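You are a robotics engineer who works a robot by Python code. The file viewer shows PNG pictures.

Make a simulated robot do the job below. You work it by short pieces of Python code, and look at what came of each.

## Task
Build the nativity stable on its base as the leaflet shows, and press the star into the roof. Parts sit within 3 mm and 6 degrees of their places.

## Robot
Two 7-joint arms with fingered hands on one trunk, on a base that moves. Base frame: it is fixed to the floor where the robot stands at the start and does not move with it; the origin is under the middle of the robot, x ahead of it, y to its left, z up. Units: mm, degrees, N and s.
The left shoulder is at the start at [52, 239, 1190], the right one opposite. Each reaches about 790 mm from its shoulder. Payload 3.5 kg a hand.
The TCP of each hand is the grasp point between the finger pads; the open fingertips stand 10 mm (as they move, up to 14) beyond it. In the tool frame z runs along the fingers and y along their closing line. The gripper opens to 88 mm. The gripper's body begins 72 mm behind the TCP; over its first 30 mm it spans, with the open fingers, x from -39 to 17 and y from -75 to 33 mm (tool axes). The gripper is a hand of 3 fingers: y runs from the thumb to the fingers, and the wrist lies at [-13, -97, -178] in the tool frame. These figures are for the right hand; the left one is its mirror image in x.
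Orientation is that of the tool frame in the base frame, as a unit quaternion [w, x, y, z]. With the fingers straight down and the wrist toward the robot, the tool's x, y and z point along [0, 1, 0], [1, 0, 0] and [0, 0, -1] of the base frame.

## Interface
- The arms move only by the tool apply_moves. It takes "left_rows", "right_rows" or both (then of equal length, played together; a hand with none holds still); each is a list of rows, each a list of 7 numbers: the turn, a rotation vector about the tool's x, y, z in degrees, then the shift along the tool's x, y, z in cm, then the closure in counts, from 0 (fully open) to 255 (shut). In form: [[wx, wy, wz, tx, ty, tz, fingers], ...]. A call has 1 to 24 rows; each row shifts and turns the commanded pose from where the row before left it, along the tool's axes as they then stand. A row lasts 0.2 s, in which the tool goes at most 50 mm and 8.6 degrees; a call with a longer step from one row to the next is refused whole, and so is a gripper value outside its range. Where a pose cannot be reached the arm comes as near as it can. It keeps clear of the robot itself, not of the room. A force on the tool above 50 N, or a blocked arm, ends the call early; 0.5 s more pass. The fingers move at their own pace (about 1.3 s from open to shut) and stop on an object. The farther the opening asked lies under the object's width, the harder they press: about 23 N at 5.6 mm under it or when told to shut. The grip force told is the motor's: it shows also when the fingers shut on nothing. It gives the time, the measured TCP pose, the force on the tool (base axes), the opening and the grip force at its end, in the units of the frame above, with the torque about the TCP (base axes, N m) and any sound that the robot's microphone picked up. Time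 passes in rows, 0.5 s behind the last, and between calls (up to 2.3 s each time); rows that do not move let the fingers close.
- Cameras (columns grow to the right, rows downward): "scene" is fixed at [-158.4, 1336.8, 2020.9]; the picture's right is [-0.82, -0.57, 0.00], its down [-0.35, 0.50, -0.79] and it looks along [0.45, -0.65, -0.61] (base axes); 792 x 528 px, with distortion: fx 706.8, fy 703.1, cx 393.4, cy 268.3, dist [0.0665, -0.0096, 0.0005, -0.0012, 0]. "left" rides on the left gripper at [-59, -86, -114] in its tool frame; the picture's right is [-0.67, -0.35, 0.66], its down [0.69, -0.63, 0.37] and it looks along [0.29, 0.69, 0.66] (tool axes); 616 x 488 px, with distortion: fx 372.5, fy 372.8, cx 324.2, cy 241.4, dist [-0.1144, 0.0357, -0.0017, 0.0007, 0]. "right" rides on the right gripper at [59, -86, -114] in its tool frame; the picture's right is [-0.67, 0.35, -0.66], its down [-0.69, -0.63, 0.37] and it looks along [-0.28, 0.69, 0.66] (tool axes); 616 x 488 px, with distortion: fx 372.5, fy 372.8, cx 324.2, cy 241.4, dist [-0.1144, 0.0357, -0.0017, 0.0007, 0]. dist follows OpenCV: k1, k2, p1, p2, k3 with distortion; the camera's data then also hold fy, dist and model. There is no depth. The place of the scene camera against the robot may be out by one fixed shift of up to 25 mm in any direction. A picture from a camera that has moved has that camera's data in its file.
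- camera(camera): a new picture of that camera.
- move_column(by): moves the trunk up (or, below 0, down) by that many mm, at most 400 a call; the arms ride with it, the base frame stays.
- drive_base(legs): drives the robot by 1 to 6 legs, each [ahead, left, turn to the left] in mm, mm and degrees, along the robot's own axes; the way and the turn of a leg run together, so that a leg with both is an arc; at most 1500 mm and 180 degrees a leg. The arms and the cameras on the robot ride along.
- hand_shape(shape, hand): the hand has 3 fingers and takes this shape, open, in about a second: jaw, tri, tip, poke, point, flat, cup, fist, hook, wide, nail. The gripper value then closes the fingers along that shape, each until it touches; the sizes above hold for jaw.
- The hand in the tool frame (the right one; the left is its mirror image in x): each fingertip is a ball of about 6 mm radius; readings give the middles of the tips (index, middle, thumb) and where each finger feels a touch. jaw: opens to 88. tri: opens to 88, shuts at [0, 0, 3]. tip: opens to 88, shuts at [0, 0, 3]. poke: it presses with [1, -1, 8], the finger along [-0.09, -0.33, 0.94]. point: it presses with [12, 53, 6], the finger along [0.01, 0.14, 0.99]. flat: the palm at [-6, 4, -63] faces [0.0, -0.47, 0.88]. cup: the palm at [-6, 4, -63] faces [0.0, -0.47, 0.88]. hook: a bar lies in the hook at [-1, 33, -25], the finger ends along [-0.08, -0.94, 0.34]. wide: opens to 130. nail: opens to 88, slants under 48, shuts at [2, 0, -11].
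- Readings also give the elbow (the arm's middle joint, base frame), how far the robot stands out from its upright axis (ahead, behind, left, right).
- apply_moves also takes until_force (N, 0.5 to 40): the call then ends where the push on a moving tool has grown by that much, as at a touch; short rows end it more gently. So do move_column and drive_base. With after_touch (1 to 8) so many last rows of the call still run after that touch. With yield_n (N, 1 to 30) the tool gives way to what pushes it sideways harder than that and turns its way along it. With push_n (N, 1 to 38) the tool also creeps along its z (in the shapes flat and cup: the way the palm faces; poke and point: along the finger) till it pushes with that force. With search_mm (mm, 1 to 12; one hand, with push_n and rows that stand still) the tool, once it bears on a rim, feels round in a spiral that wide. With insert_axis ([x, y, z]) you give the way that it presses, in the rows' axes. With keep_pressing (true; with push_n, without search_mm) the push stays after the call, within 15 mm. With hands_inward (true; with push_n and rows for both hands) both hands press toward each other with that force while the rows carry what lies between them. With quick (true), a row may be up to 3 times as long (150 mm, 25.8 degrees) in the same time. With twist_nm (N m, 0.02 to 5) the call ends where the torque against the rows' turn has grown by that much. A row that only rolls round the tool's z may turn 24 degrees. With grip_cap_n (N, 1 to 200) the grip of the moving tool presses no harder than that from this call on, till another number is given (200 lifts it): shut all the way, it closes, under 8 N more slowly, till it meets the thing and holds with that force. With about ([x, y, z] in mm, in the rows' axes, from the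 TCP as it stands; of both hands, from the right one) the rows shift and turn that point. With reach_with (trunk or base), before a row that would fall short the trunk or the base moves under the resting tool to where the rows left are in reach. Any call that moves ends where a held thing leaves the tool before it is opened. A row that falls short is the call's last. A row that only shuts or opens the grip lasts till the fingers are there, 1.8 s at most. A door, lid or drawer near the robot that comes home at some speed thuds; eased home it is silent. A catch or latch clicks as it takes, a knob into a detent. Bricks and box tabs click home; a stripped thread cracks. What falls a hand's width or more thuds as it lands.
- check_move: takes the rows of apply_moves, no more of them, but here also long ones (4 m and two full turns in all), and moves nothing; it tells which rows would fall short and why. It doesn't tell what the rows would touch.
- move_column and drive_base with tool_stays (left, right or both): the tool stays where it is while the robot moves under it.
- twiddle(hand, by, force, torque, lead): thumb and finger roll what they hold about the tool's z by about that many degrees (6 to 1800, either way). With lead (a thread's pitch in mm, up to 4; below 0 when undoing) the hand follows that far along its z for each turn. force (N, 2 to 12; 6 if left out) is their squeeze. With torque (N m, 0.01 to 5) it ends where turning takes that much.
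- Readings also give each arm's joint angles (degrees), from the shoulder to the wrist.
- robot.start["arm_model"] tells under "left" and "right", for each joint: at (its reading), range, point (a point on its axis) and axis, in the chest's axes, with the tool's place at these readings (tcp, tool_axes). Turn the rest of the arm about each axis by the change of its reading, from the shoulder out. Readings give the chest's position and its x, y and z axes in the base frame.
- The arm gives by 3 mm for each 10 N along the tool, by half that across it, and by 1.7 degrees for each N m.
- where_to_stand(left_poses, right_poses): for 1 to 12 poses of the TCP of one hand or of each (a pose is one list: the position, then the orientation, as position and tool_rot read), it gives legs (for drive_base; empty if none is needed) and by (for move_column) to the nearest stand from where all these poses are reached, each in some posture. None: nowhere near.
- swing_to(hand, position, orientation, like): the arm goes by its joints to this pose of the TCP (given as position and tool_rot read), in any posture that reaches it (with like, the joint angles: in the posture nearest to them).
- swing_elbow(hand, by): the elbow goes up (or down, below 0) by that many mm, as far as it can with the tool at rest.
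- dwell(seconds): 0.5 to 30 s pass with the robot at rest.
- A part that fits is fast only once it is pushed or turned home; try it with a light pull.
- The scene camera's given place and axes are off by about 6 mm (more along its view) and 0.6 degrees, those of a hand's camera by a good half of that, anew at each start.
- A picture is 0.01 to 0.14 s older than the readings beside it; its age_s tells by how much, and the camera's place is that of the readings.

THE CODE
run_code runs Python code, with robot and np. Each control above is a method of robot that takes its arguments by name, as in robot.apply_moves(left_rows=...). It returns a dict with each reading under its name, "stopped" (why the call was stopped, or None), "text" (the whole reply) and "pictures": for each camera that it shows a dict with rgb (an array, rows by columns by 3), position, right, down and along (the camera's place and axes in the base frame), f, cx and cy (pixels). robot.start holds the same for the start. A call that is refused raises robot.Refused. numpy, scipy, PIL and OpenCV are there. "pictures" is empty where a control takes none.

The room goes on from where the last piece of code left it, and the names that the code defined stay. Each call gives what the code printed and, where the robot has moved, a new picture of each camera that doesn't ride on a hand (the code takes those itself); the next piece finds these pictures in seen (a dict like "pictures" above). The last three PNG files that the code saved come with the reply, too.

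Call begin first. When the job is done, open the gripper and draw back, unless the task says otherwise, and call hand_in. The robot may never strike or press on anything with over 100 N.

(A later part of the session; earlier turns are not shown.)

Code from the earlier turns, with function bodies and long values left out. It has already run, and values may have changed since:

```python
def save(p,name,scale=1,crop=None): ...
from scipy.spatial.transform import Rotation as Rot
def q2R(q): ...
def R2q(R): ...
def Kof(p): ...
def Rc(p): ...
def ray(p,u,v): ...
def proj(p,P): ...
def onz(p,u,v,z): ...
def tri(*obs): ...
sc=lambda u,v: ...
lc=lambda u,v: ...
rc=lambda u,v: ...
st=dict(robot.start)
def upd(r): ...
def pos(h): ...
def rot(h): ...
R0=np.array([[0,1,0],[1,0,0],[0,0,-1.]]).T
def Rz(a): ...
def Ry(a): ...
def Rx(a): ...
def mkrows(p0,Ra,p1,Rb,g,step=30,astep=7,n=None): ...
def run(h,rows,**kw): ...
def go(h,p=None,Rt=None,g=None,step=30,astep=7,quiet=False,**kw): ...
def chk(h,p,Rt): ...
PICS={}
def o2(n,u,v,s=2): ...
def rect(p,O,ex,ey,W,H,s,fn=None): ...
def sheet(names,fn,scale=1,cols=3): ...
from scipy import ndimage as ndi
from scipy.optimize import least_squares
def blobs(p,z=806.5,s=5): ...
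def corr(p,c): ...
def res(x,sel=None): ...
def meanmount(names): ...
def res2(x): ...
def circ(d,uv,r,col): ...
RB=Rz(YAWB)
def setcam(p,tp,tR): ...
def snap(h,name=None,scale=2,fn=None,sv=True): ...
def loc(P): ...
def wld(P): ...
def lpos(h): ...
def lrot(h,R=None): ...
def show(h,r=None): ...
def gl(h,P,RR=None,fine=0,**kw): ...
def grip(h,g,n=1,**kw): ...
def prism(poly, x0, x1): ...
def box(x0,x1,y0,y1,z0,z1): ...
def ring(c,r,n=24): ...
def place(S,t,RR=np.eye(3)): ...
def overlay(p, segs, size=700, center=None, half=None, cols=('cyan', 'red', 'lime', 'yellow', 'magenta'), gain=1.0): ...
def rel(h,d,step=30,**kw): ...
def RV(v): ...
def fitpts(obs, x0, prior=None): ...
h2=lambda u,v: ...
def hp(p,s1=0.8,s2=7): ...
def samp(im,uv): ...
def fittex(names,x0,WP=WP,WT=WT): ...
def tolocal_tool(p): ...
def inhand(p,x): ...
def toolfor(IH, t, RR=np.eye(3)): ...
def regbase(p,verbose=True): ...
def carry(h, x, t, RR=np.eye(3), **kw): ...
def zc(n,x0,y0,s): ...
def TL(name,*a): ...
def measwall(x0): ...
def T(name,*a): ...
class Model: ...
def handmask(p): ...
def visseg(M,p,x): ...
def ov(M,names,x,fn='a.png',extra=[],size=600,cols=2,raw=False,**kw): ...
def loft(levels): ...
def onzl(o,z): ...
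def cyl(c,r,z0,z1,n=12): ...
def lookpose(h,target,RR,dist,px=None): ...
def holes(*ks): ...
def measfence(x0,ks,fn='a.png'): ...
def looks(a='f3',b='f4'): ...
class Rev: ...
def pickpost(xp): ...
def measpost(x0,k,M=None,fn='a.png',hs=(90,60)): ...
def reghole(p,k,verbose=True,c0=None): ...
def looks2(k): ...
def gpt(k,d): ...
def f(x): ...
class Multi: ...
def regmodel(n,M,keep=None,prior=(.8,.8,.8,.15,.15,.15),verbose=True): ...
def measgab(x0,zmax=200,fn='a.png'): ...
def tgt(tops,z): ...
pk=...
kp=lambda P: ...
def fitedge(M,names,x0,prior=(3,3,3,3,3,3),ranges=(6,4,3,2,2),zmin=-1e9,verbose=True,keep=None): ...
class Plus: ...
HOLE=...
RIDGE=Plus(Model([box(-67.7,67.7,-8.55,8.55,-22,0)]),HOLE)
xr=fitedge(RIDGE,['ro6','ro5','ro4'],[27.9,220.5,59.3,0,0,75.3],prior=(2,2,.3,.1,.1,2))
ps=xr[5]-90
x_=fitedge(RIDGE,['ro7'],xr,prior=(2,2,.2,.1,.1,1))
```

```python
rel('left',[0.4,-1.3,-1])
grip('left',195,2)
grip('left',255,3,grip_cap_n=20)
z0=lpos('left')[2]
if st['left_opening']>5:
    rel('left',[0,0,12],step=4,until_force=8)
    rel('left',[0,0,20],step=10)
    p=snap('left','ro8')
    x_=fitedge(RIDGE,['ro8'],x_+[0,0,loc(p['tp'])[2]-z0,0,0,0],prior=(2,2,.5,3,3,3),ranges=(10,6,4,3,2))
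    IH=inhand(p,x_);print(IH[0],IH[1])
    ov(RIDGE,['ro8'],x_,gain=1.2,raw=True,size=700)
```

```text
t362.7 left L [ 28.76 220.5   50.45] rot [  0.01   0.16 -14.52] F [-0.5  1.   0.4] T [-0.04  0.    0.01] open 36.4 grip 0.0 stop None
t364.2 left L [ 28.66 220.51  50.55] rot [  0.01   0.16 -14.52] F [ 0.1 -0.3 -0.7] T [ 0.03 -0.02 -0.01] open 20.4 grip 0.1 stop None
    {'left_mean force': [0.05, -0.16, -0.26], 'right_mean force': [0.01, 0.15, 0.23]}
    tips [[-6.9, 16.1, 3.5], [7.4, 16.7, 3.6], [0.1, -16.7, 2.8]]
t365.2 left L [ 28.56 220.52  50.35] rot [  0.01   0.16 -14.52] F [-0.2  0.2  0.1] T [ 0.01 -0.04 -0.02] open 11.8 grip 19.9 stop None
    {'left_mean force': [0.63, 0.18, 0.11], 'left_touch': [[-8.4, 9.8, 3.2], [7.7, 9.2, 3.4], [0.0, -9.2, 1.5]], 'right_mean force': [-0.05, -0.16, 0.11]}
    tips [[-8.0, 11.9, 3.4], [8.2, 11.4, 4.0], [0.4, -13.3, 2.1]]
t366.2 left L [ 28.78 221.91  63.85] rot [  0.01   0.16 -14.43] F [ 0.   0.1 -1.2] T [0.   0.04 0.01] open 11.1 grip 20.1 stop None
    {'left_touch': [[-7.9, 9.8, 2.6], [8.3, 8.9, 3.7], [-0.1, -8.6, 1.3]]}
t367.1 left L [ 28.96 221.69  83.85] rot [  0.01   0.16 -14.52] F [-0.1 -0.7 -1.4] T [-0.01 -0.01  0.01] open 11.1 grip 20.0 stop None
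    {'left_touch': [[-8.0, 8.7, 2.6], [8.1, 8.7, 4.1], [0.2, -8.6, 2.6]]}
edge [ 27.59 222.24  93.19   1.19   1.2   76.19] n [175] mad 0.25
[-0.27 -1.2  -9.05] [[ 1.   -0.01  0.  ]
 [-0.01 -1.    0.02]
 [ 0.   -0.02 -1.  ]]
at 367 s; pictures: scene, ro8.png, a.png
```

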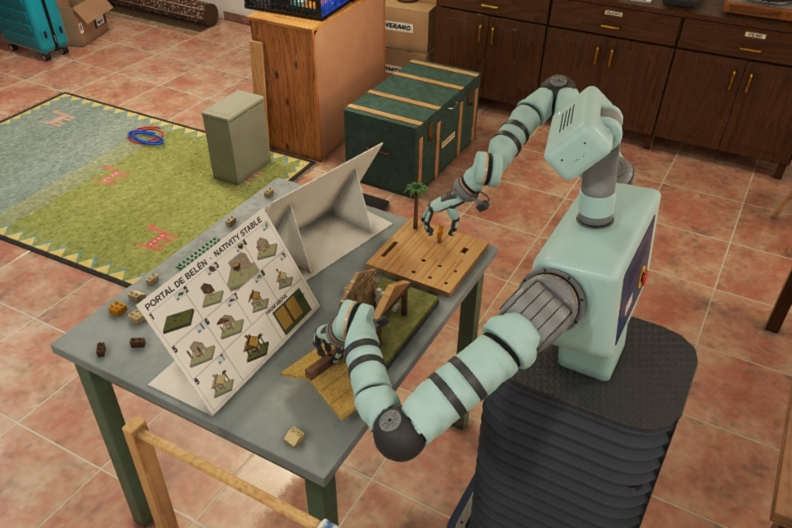

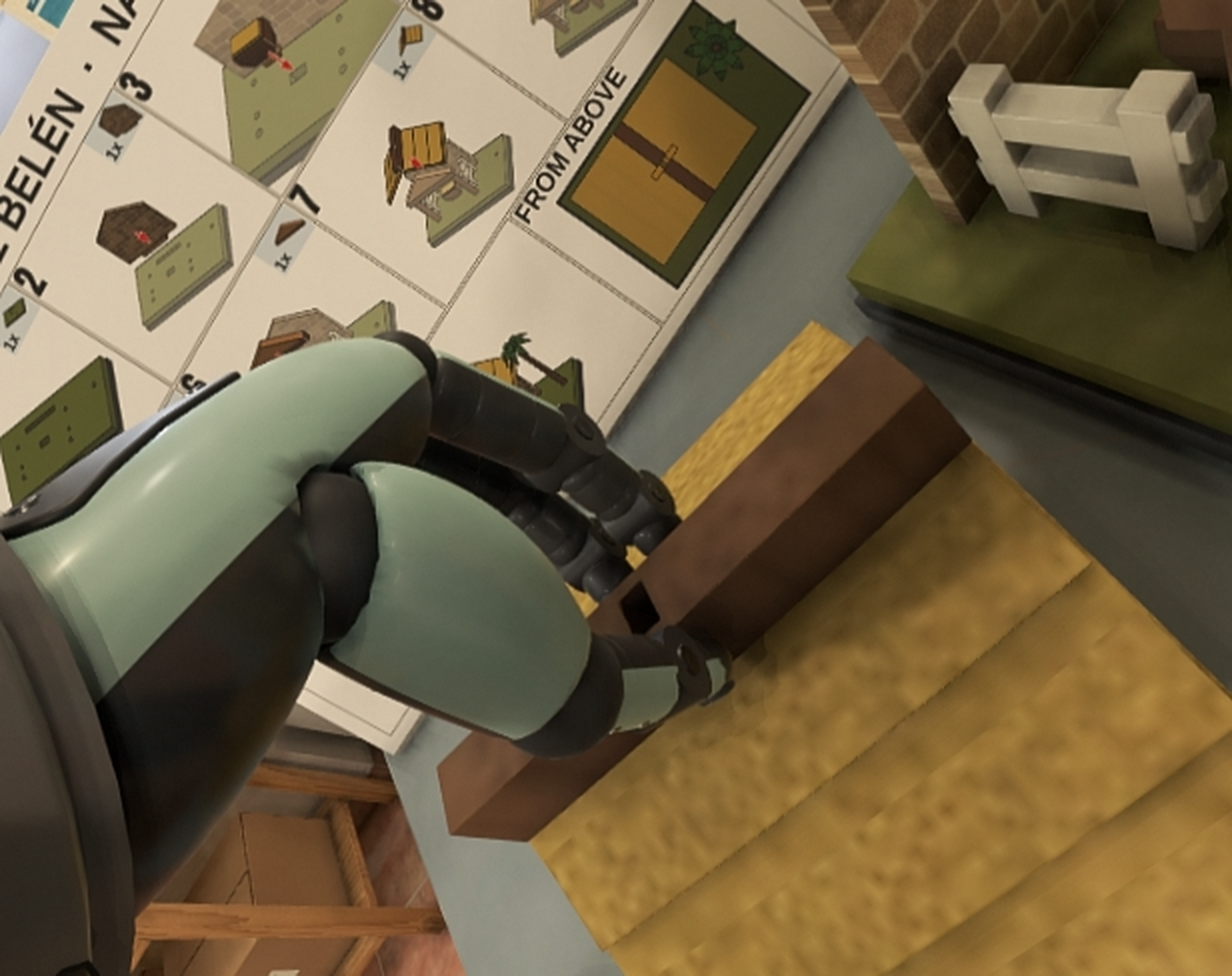

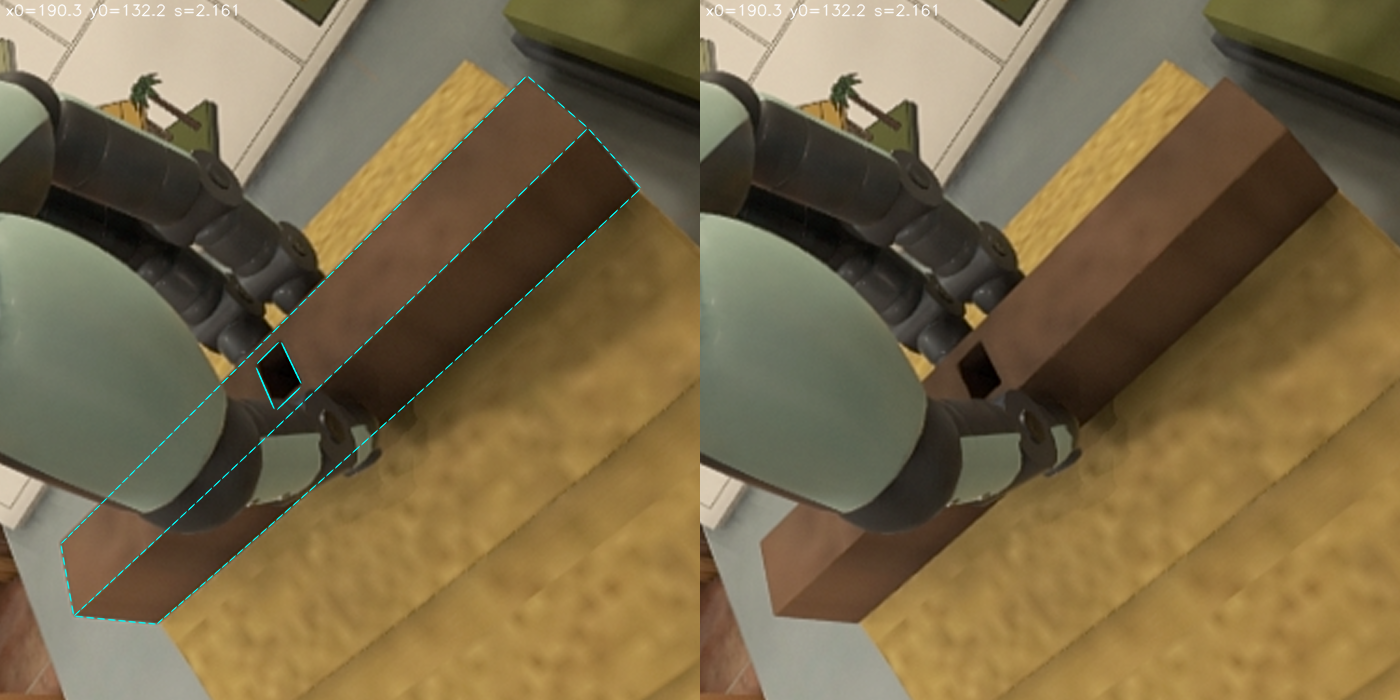

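```python
gl('left',[20,228,280],Rz(-14.5),step=15)
P,RR=toolfor(IH,[30,215,295]);print(P,np.degrees(Rot.from_matrix(RR).as_rotvec()))
chk('left',wld(P),RB@RR@R0)
gl('left',P,RR,step=15,astep=4)
P,RR=toolfor(IH,[50,60,305])
gl('left',P,RR,step=12)
print(st['left_joint angles'],loc(st['left_elbow']))
RO=Rz(50)@Ry(-48)
Pq=lookpose('right',[50,50,265],RO,330,px=(200,220))
chk('right',wld(Pq),RB@RO@R0)
```

```text
t370.2 left L [ 18.78 226.9  280.15] rot [  0.01   0.16 -14.52] F [ 0.3 -0.4 -1.3] T [ 0.01 -0.01  0.01] open 10.7 grip 20.4 stop None
    {'left_touch': [[-7.2, 8.7, 2.9], [8.6, 9.3, 3.8], [0.6, -8.8, 2.1]]}
[ 30.29 213.57 285.99] [ -0.95  -1.27 -90.69]
every row is in reach
left fingertips at the last pose, as now bent (base frame): [[560.0, 473.0, 1087.0], [575.0, 474.0, 1086.0], [566.0, 499.0, 1088.0]]
t374.7 left L [ 29.9  214.08 285.85] rot [ -0.96  -1.4  -90.78] F [-0.2 -0.6 -1. ] T [-0.04  0.02  0.02] open 11.5 grip 19.3 stop None
    {'left_touch': [[-6.7, 8.6, 3.3], [8.6, 8.9, 4.2], [0.8, -8.4, 2.1]]}
t378.3 left L [ 50.12  57.1  293.35] rot [ -0.78  -1.41 -90.78] F [-0.6 -0.7 -0.9] T [-0.02 -0.02  0.  ] open 11.5 grip 19.7 stop None
    {'left_touch': [[-4.5, 8.4, 2.7], [7.4, 7.9, 4.7], [1.2, -9.2, 2.0]]}
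[72.2, 44.3, -34.4, 89.3, 132.3, -105.3, -1.6] [-123.88  338.63  344.85]
cam [-166.45 -196.49  300.99] tcp [ -32.66 -126.71  290.75] dir [ 0.66  0.75 -0.11]
every row is in reach
right fingertips at the last pose, as now bent (base frame): [[536.0, 163.0, 1111.0], [548.0, 154.0, 1111.0], [523.0, 131.0, 1075.0]]
at 378 s; pictures: scene
```

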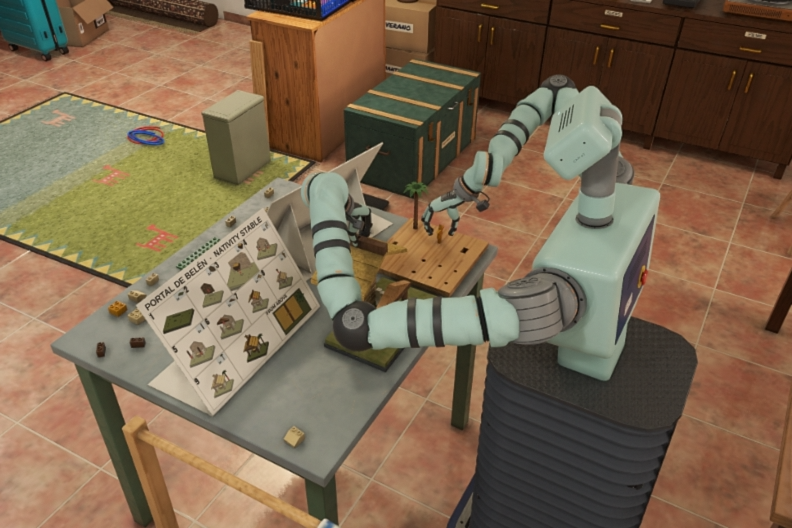

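```python
RO=Rz(48)@Ry(-62)
Pq=lookpose('right',[50,50,255],RO,360,px=(190,215))
chk('right',wld(Pq),RB@RO@R0)
gl('right',Pq,RO,astep=6)
print(st['right_joint angles'],loc(st['right_elbow']))
snap('right','u0');
```

```text
cam [-188.03 -216.18  209.25] tcp [ -53.   -152.35  233.05] dir [0.66 0.74 0.13]
right hand would fall short: row 7, 10 (row 7: joint 4 at its end (1 is at the shoulder); short by 2.0 mm and 3.0 degrees; another posture of the arm reaches the last pose; with reach_with the robot looks for a place from which the rows are in reach)
right fingertips at the last pose, as now bent (base frame): [[516.0, 132.0, 1057.0], [528.0, 123.0, 1057.0], [508.0, 108.0, 1014.0]]
t381.7 right L [ -42.09 -161.56  217.95] rot [  9.11 -19.95  28.88] F [-1.   0.4  0.2] T [-0.01 -0.02 -0.01] open 34.0 grip 0.1 stop None
    {'left_touch': [[-6.9, 8.9, 2.9], [4.9, 8.3, 2.6], [-1.9, -9.8, 3.2]], 'right hand out of reach, approached as far as the arm can': 'row 5 (row 5: joint 4 at its end (1 is at the shoulder); short by 3.0 mm and 3.0 degrees)'}
[19.9, 6.9, -0.3, 144.1, 69.5, -121.8, 42.0] [-301.41 -302.18   95.55]
at 382 s; pictures: scene, u0.png
```

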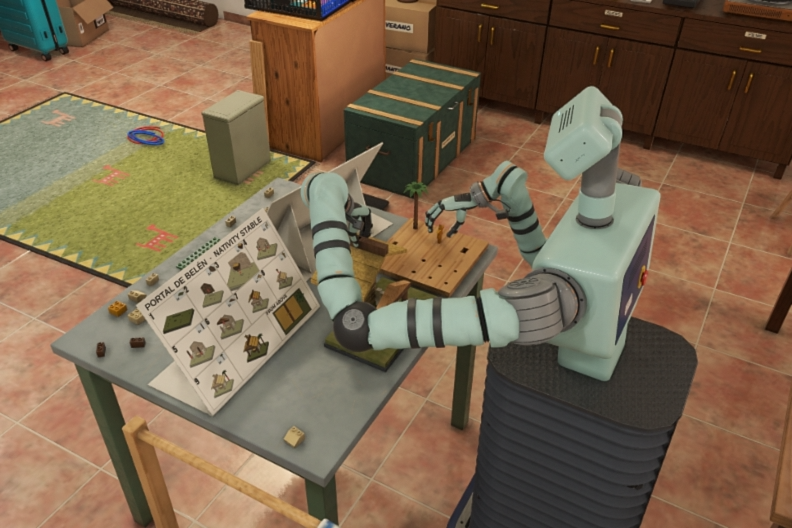

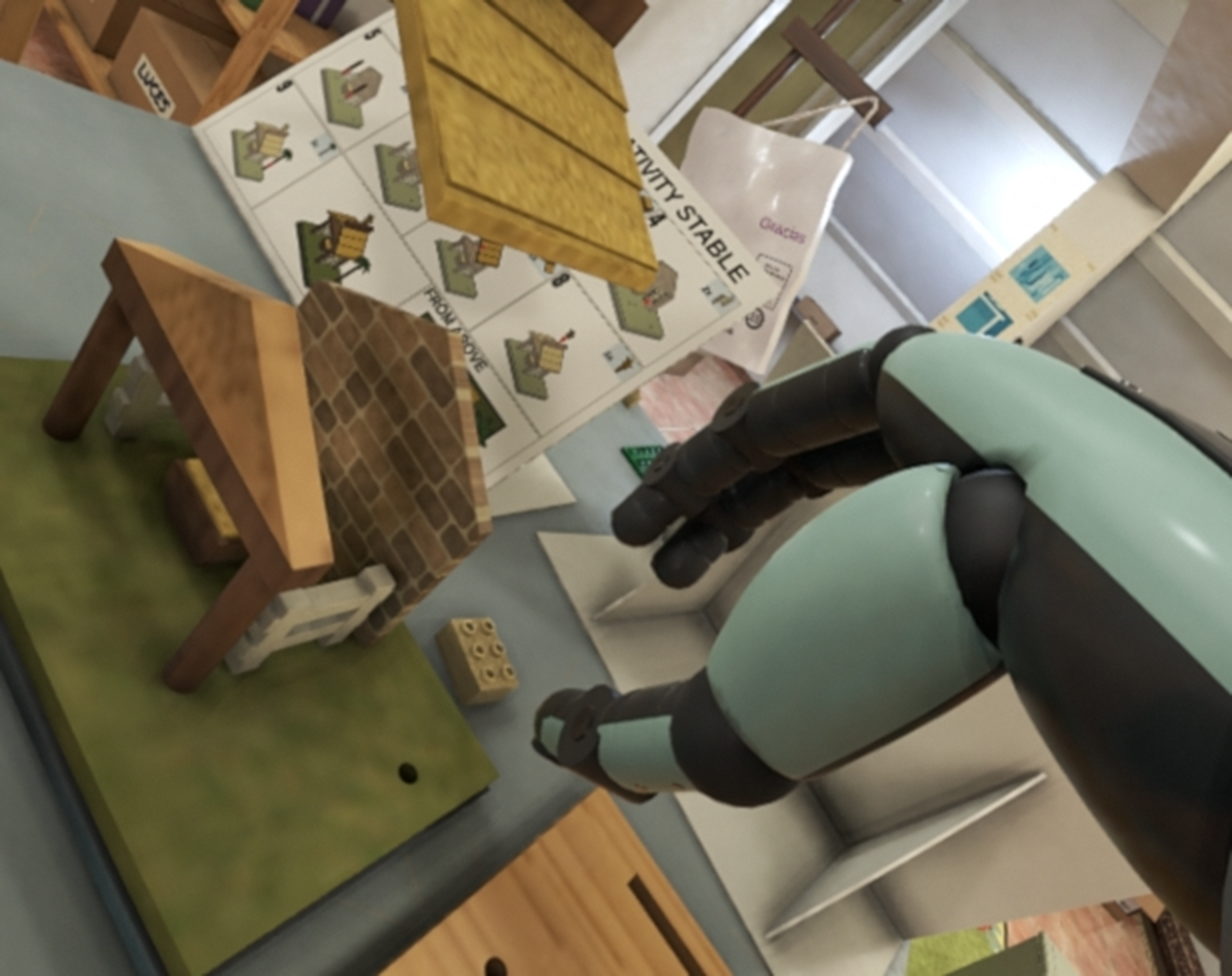

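```python
p=snap('left','ro8',sv=False);t,Rt=tolocal_tool(p)
x_=fitedge(RIDGE,['ro8'],np.r_[t+Rt@IH[0],np.degrees(Rot.from_matrix(Rt@IH[1]).as_rotvec())],prior=(2,2,1,3,3,3),ranges=(12,8,5,3,2))
ov(RIDGE,['ro8'],x_,gain=1.2,raw=True,size=600,fn='b.png')
RO=Rz(55)@Ry(-62)
Pq=lookpose('right',[60,55,255],RO,340,px=(170,190))
gl('right',[-10,-175,225],Rz(40)@Ry(-22))
chk('right',wld(Pq),RB@RO@R0)
```

```text
edge [ 49.1   58.91 303.2    0.65   0.79   0.21] n [179] mad 0.28
cam [-110.7  -235.24  207.87] tcp [  15.54 -155.43  231.67] dir [0.5  0.85 0.14]
t382.6 right L [ -10.2  -175.61  225.05] rot [  7.83 -20.92  39.29] F [0.1 0.6 0.5] T [ 0.01  0.02 -0.01] open 34.0 grip 0.1 stop None
    {'left_touch': [[-7.5, 8.5, 2.9], [4.8, 6.9, 3.0], [-2.0, -10.2, 3.3]]}
every row is in reach
right fingertips at the last pose, as now bent (base frame): [[584.0, 133.0, 1055.0], [597.0, 125.0, 1055.0], [579.0, 108.0, 1012.0]]
at 383 s; pictures: scene, b.png
```

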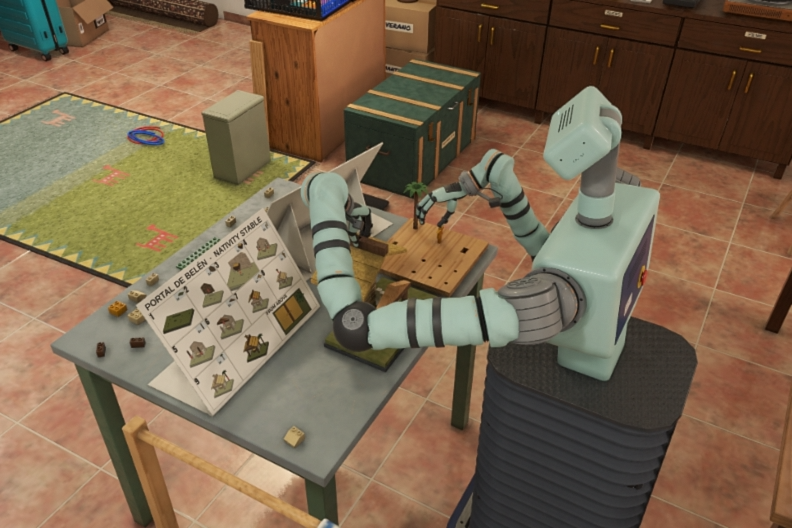

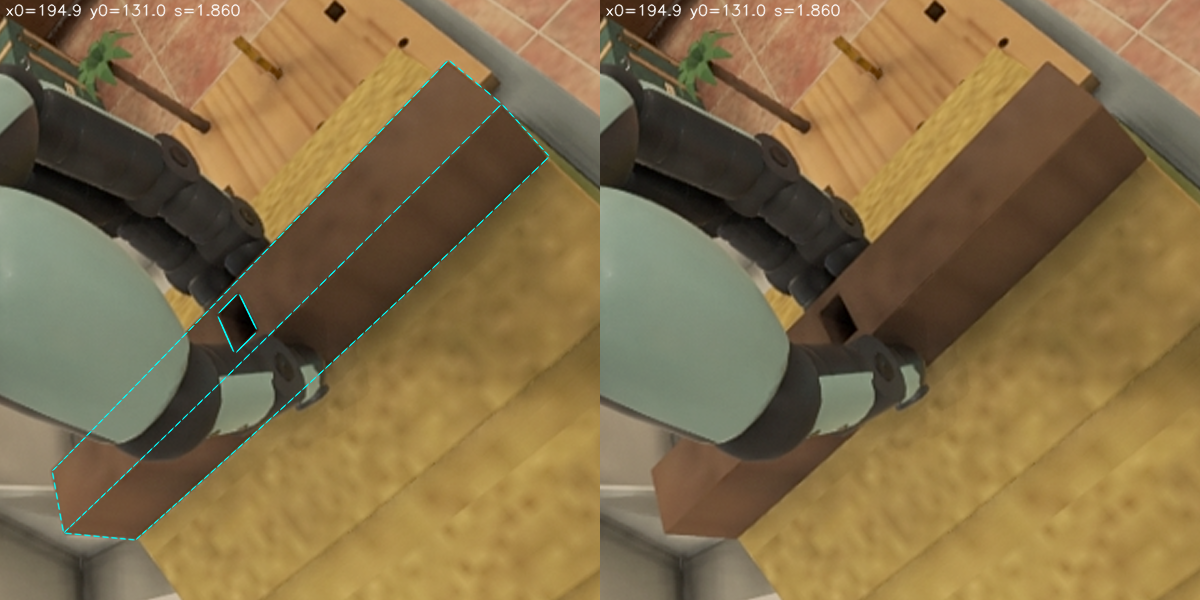

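```python
gl('right',Pq,RO,astep=5)
print(st['right_joint angles'],loc(st['right_elbow']))
snap('right','u0');
save((255*(PICS['u0']['rgb']/255.)**(1/1.7)).astype('u1'),'a.png',4,(20,50,340,350))
```

```text
t384.8 right L [  15.5  -156.18  230.45] rot [ 29.27 -57.26  49.43] F [ 0.8  0.4 -0.5] T [ 0.05  0.02 -0.02] open 34.0 grip 0.0 stop None
    {'left_touch': [[-7.3, 7.6, 3.1], [5.2, 8.2, 3.1], [-0.5, -9.4, 2.3]]}
[11.7, 11.9, 7.1, 118.2, 105.2, -63.0, -37.0] [-344.99 -335.49   90.75]
at 385 s; pictures: scene, u0.png, a.png
```

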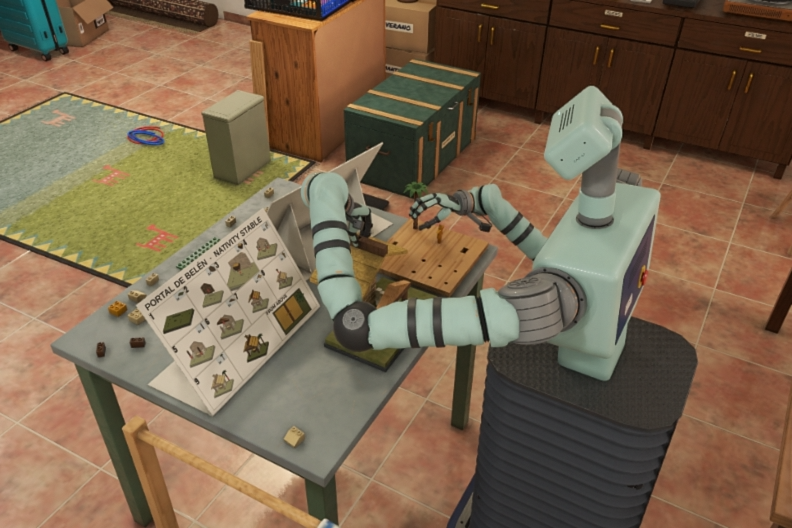

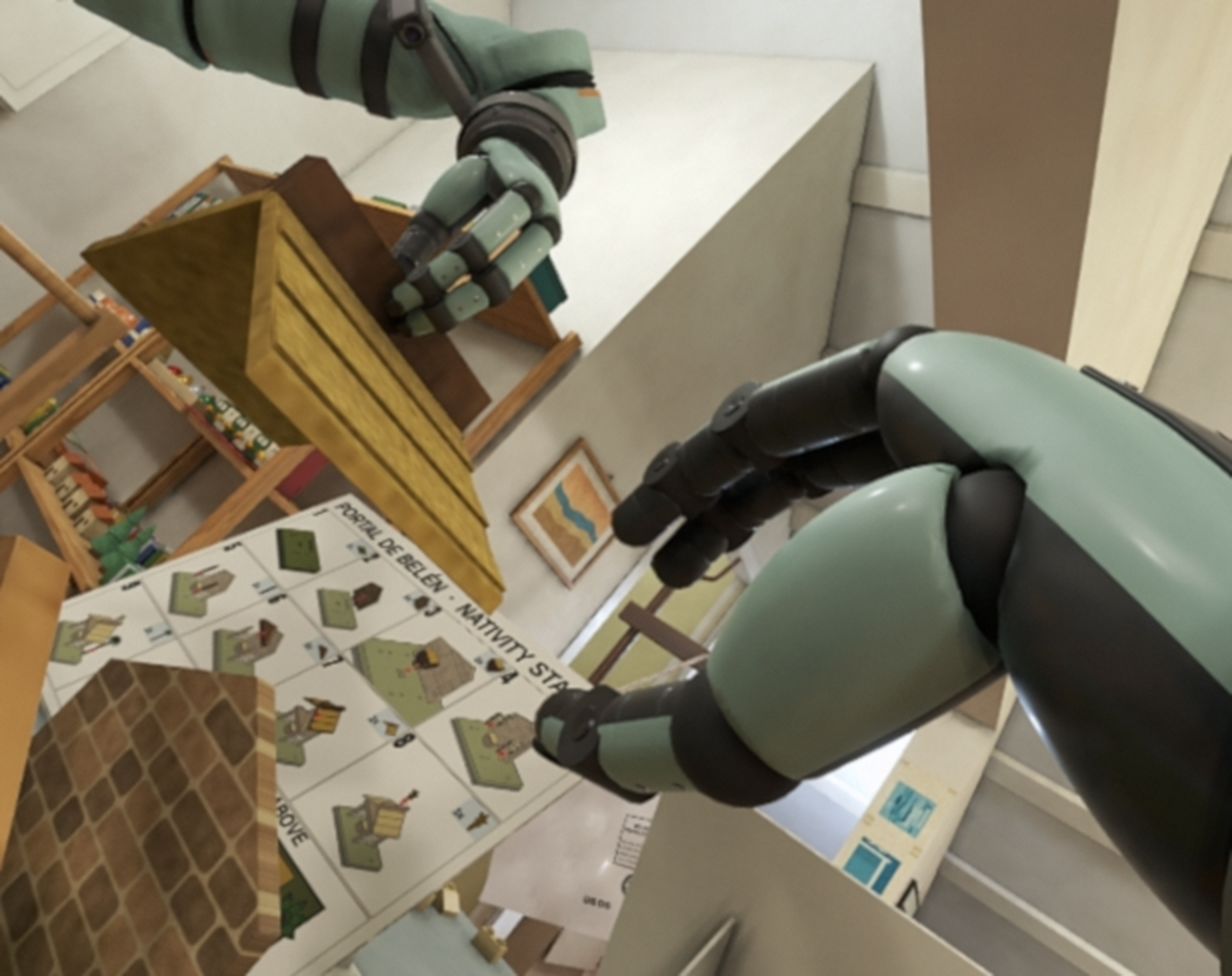

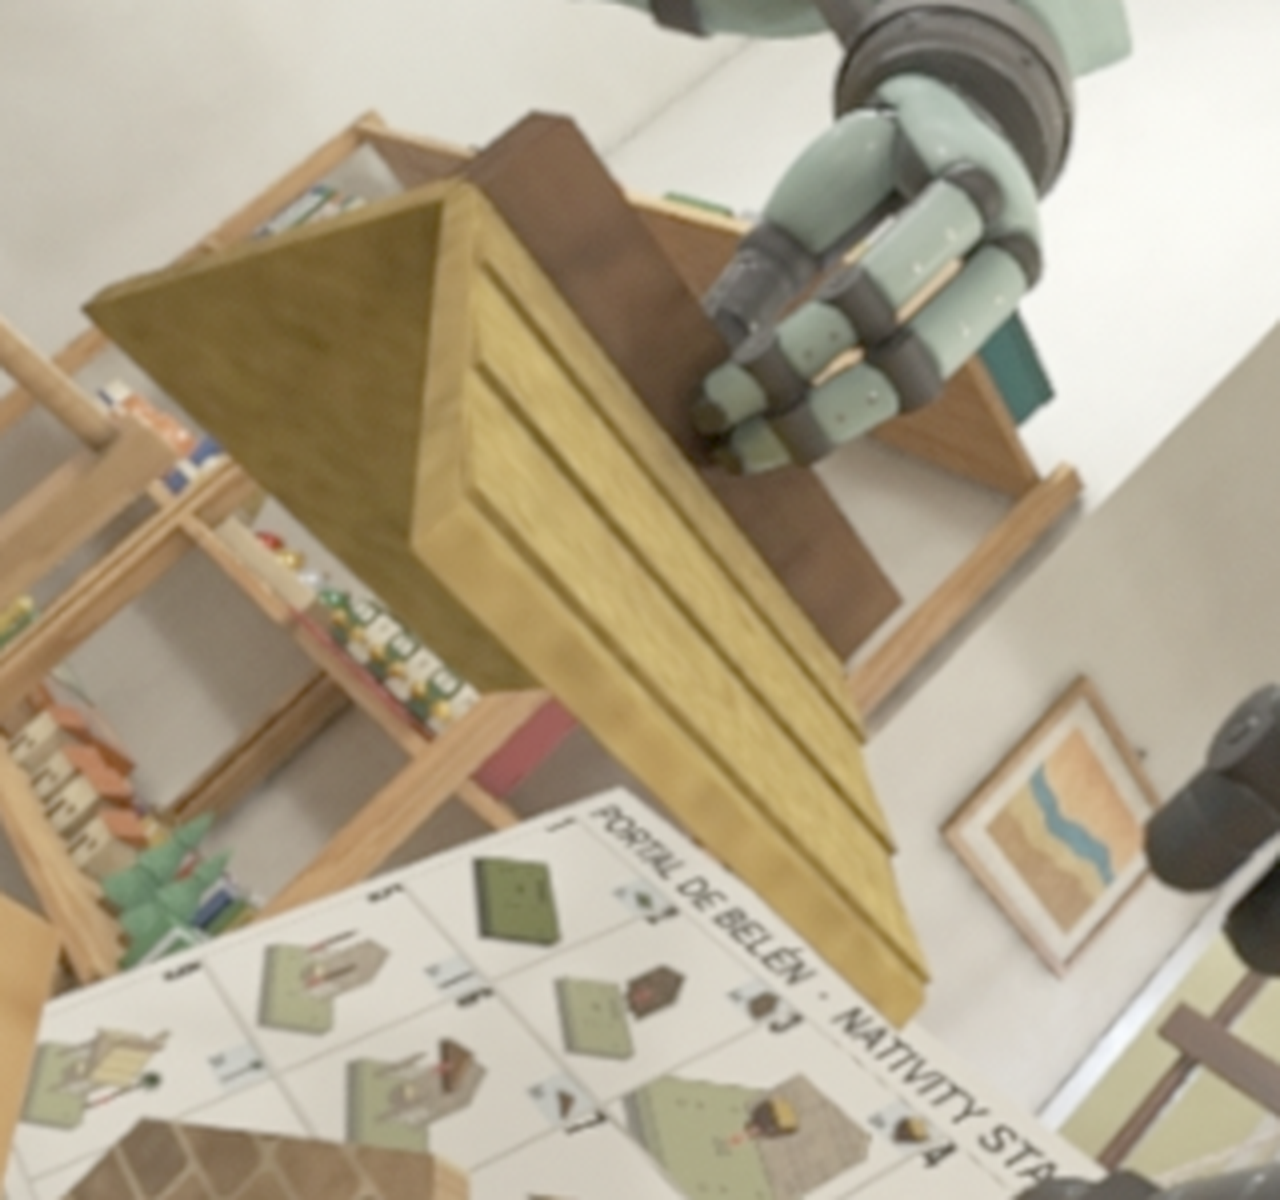

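```python
IH=inhand(PICS['ro8'],x_)
P,RR=toolfor(IH,[55,70,320],Rz(42))
gl('left',P,RR,step=10,astep=4)
p=snap('left','ro8',sv=False);t,Rt=tolocal_tool(p)
snap('right','u1',sv=False)
x_=fitedge(RIDGE,['ro8'],np.r_[t+Rt@IH[0],np.degrees(Rot.from_matrix(Rt@IH[1]).as_rotvec())],prior=(2,2,1,3,3,3),ranges=(12,8,5,3,2))
xu1=x_.copy()
sheet([overlay('u1',[],center=[55,70,275],half=130,size=1100,gain=1.9)],'a.png',1,1)
```

```text
t388.0 left L [ 57.    70.25 311.95] rot [  0.31  -2.44 -48.71] F [ 0.7 -0.1 -1.3] T [ 0.04 -0.    0.01] open 11.5 grip 20.3 stop None
    {'left_touch': [[-8.1, 8.7, 2.9], [6.0, 8.8, 3.2], [-1.2, -8.6, 2.4]]}
edge [ 55.45  71.36 320.67  -0.27  -0.07  41.01] n [173] mad 0.26
at 388 s; pictures: scene, a.png
```

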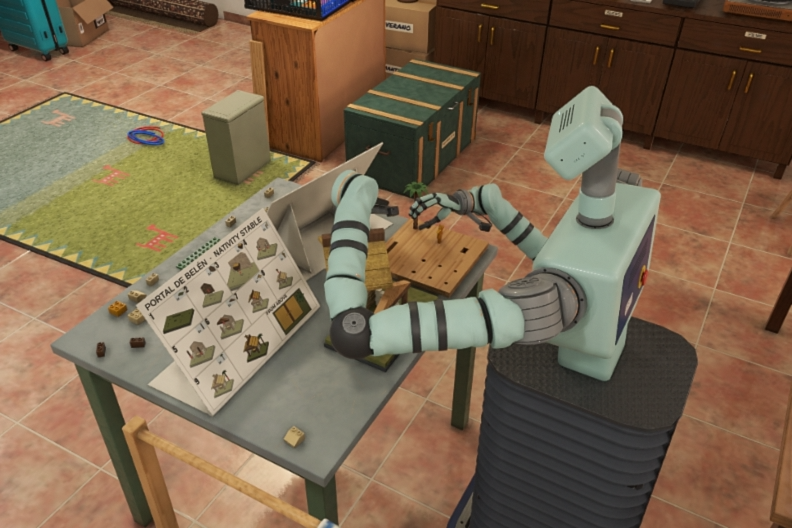

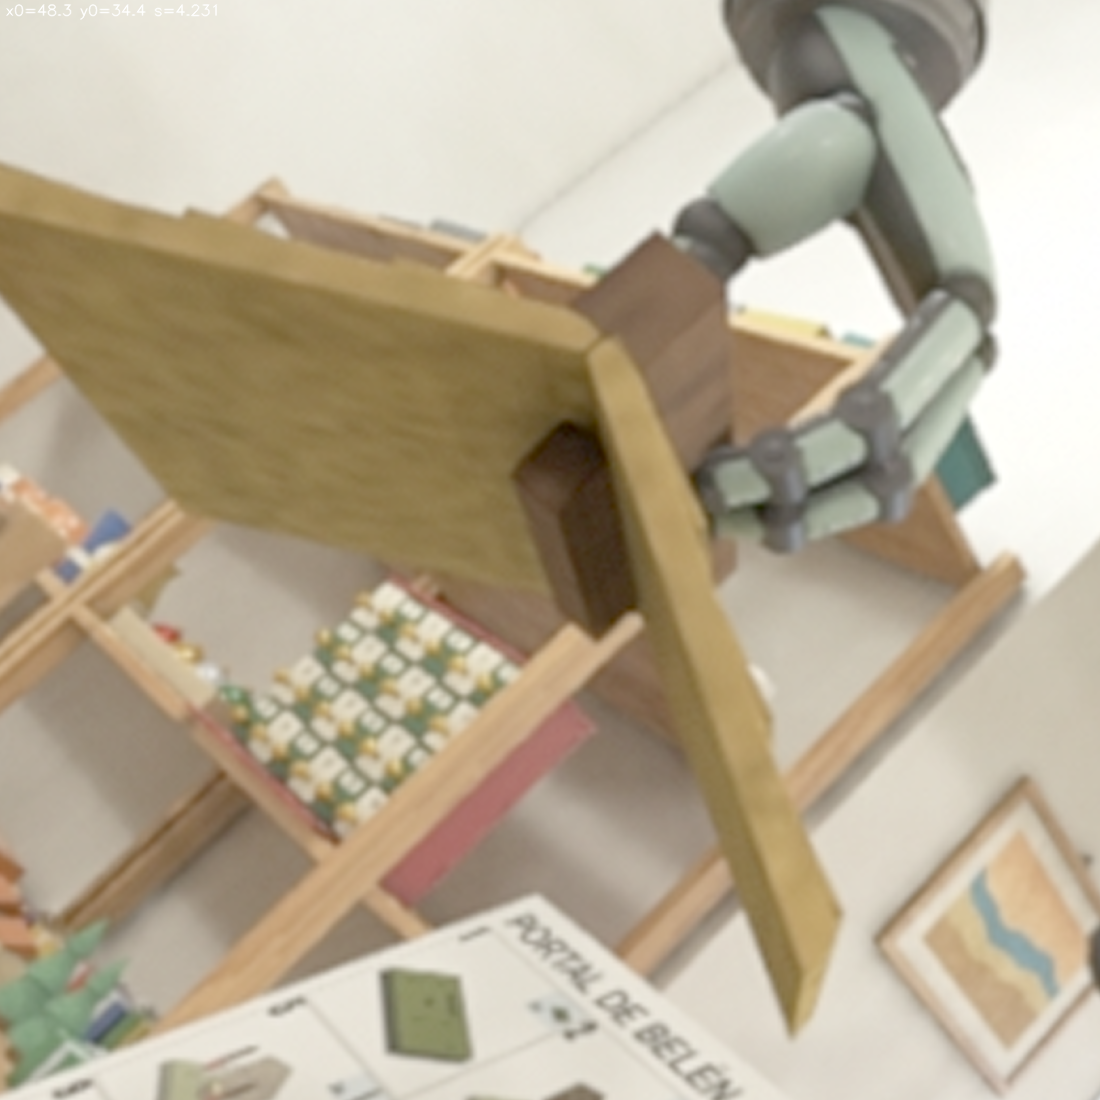

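```python
x2_=fitedge(Model([box(-67.7,67.7,-8.55,8.55,-22,0)]),['u1'],xu1,prior=(1,1,1,.3,.3,.3),keep=lambda P:P[:,2]>-15)
A=zc('u1',48.3,34.4,4.231)
def inroof(o,ax,val,x=x2_):
    c,d=ray(*o);Rm=RV(x[3:]);c=Rm.T@(loc(c)-x[:3]);d=Rm.T@(d@RB);return c+d*(val-c[ax])/d[ax]
for w in(4.5,5.5,6.5):
    print(w,inroof(A(513,474),1,w),inroof(A(549,513),1,-w),inroof(A(598,638),1,-w),inroof(A(568,421),1,w))
print(inroof(A(588,353),0,-67.7),inroof(A(793,1037),0,-67.7),inroof(A(842,912),0,-67.7))
KEEL=box(-40,40,-5.5,5.5,-48,-32)
sheet([overlay('u1',[place(box(-67.7,67.7,-8.55,8.55,-22,0),x2_[:3],RV(x2_[3:])),place(KEEL,x2_[:3],RV(x2_[3:]))],center=[55,70,290],half=70,size=1000,gain=2.2)],'a.png',1,1)
```

```text
edge [ 55.82  71.04 320.86  -0.26  -0.1   40.93] n [38] mad 0.26
4.5 [-31.19   4.5  -45.96] [-27.64  -4.5  -46.17] [ 49.69  -4.5  -43.36] [-32.55   4.5  -31.2 ]
5.5 [-28.87   5.5  -45.42] [-30.16  -5.5  -46.75] [ 46.51  -5.5  -43.97] [-30.25   5.5  -30.54]
6.5 [-26.56   6.5  -44.88] [-32.68  -6.5  -47.33] [ 43.34  -6.5  -44.57] [-27.95   6.5  -29.88]
[-67.7   -4.05 -29.72] [ -67.7  -109.52  -93.61] [ -67.7  -101.82  -73.11]
at 388 s; pictures: a.png
```

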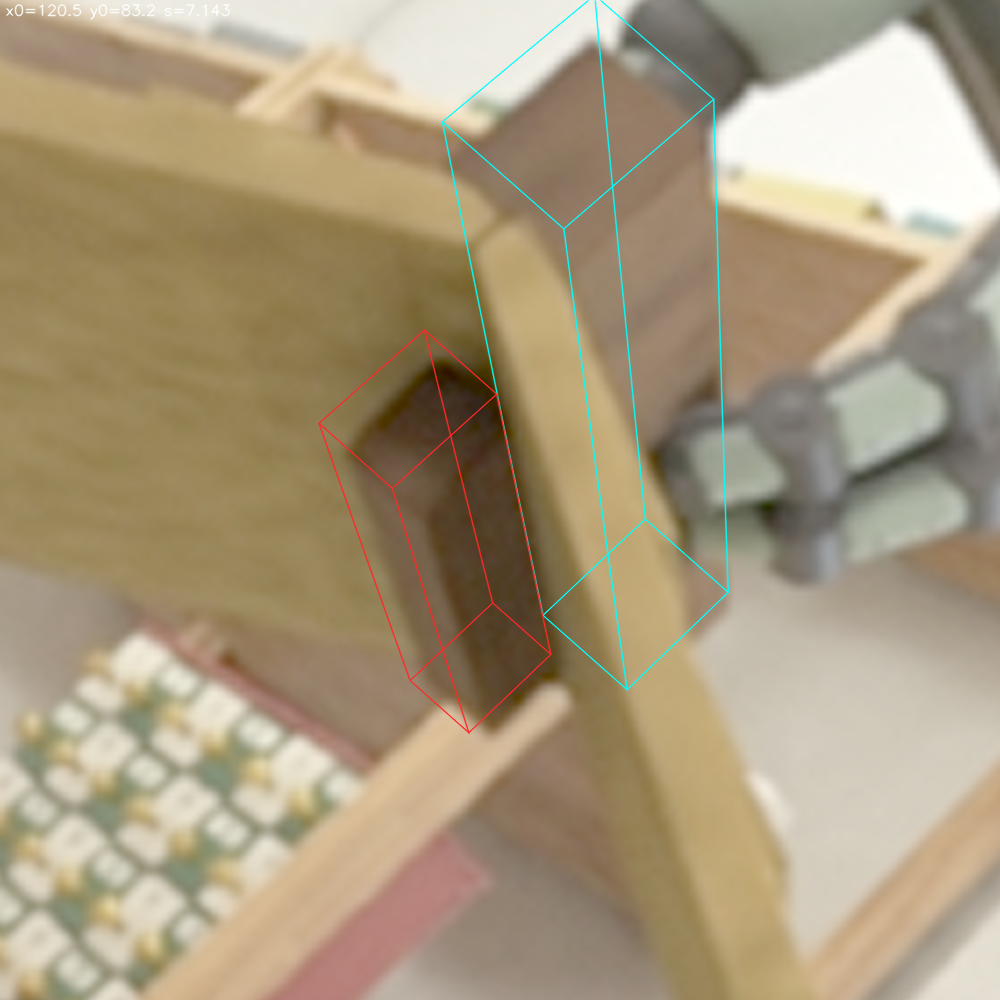

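```python
import inspect
print(lpos('left'), lpos('right'))
```

```text
[ 57.    70.25 311.95] [  15.79 -156.31  230.85]
at 388 s; pictures: none, as the robot has not moved
```

```python
snap('right','r0');snap('left','l0');snap('scene','s0')
print(st['left_elbow'] if 'left_elbow' in st else st.keys())
print({k:v for k,v in st.items() if k not in('pictures','text')})
```

```text
[378.3, 633.9, 1170.6]
{'stopped': None, 'clock': 388.0, 'left_position': [605.4, 345.4, 1116.5], 'left_tool_rot': [0.012, 0.919, 0.393, 0.017], 'left_ft_force': [0.7, 0.0, -1.3], 'left_ft_torque': [0.04, 0.0, 0.01], 'left_opening': 11.5, 'left_grip_force': 20.3, 'left_shape': 'tri', 'left_fingertips': [[-8.1, 12.2, 3.2], [6.4, 12.0, 2.7], [-0.8, -12.9, 2.1]], 'left_joint angles': [73.1, 53.7, -38.5, 106.6, 106.0, -92.6, 42.1], 'left_elbow': [378.3, 633.9, 1170.6], 'right_position': [584.2, 116.1, 1035.4], 'right_tool_rot': [0.137, 0.221, 0.828, 0.497], 'right_ft_force': [0.2, 0.3, 0.4], 'right_ft_torque': [-0.01, 0.01, 0.01], 'right_opening': 34.0, 'right_grip_force': 0.1, 'right_shape': 'tri', 'right_fingertips': [[8.0, 24.1, 4.1], [-7.5, 24.2, 3.8], [-0.2, -24.4, 3.1]], 'right_joint angles': [11.9, 12.0, 7.1, 118.2, 105.1, -63.1, -36.7], 'right_elbow': [241.5, -93.2, 894.5], 'trunk travel left (down, up)': [-264.0, 191.0], 'robot x, y, heading': [107.9, 196.4, 5.1], 'stands out': [544.0, 241.0, 483.0, 357.0], 'chest position': [112.6, 198.9, 1187.9], 'chest axes': [[0.9911, 0.088, -0.1], [-0.0884, 0.9961, -0.0001], [0.0996, 0.009, 0.995]], 'arm_model': {'left': {'at': [40.7, 100.16, -9.99, 131.34, 112.59, -91.33, 79.8], 'range': [[-66.0, 170.0], [-23.0, 147.0], [-147.0, 147.0], [2.0, 144.0], [-164.0, 164.0], [-164.0, 164.0], [-172.0, 172.0]], 'point': [[37.0, 171.3, 1.2], [50.0, 237.3, 6.0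], [57.1, 325.4, 24.6], [98.6, 526.0, 82.0], [170.8, 473.1, 116.6], [285.8, 322.8, 160.8], [323.1, 322.9, 120.4]], 'axis': [[0.0008, -0.9549, -0.2969], [0.7566, -0.1935, 0.6246], [-0.0792, -0.9753, -0.2062], [0.5079, 0.1385, -0.8502], [-0.5917, 0.7734, -0.2275], [-0.9654, -0.1538, -0.2106], [-0.6781, -0.0016, 0.7349]], 'slides': [False, False, False, False, False, False, False], 'tcp': [399.9, 310.4, -6.6], 'tool_axes': [[-0.0008, 1.0, 0.0015], [0.9951, 0.0007, 0.0993], [0.0993, 0.0015, -0.9951]]}, 'right': {'at': [59.43, -14.71, 19.09, 110.21, 44.68, -159.28, 58.43], 'range': [[-66.0, 170.0], [-23.0, 147.0], [-147.0, 147.0], [2.0, 144.0], [-164.0, 164.0], [-164.0, 164.0], [-172.0, 172.0]], 'point': [[37.0, -174.7, 0.7], [54.2, -239.2, 10.0], [120.3, -205.0, -41.1], [292.8, -126.8, -138.1], [349.6, -133.5, -61.1], [414.9, -168.3, 118.7], [452.3, -168.2, 78.3]], 'axis': [[-0.0006, -0.9558, 0.2942], [-0.5066, -0.2534, -0.8241], [0.7323, 0.3782, -0.5664], [0.2645, -0.9243, -0.2752], [0.3359, -0.1792, 0.9247], [0.8813, -0.4535, 0.1329], [0.6789, 0.0012, -0.7343]], 'slides': [False, False, False, False, False, False, False], 'tcp': [529.2, -155.4, -48.5], 'tool_axes': [[0.0, 1.0, 0.0016], [0.995, -0.0002, 0.1003], [0.1003, 0.0016, -0.995]]}}, "left joints allow a turn about the tool's z of": [80.0, -130.0], "right joints allow a turn about the tool's z of": [50.0, -220.0], 'left_mean force': [0.63, 0.18, 0.11], 'right_mean force': [-0.05, -0.16, 0.11], 'right_touch': [[8.2, 8.6, 3.2], [-6.7, 9.6, 3.2], [-0.4, -9.3, 1.8]], 'stopped in row 5 (right hand)': "the force on the tool changed by as much as was asked; the commanded pose now lies on the row's line, as far along as the tool got", 'stopped in row 8 (right hand)': "the force on the tool changed by as much as was asked; the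 commanded pose now lies on the row's line, as far along as the tool got", 'stopped in row 4 (right hand)': "the force on the tool changed by as much as was asked; the commanded pose now lies on the row's line, as far along as the tool got", 'stopped in row 6 (right hand)': "the force on the tool changed by as much as was asked; the commanded pose now lies on the row's line, as far along as the tool got", 'stopped in row 13 (right hand)': "the force on the tool changed by as much as was asked; the commanded pose now lies on the row's line, as far along as the tool got", 'stopped in row 12 (right hand)': "the force on the tool changed by as much as was asked; the commanded pose now lies on the row's line, as far along as the tool got", 'stopped in row 7 (right hand)': "the force on the tool changed by as much as was asked; the commanded pose now lies on the row's line, as far along as the tool got", 'stopped in row 15 (right hand)': "the force on the tool changed by as much as was asked; the commanded pose now lies on the row's line, as far along as the tool got", 'left_touch': [[-8.1, 8.7, 2.9], [6.0, 8.8, 3.2], [-1.2, -8.6, 2.4]], 'right hand out of reach, approached as far as the arm can': 'row 5 (row 5: joint 4 at its end (1 is at the shoulder); short by 3.0 mm and 3.0 degrees)'}
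at 388 s; pictures: r0.png, l0.png, s0.png
```

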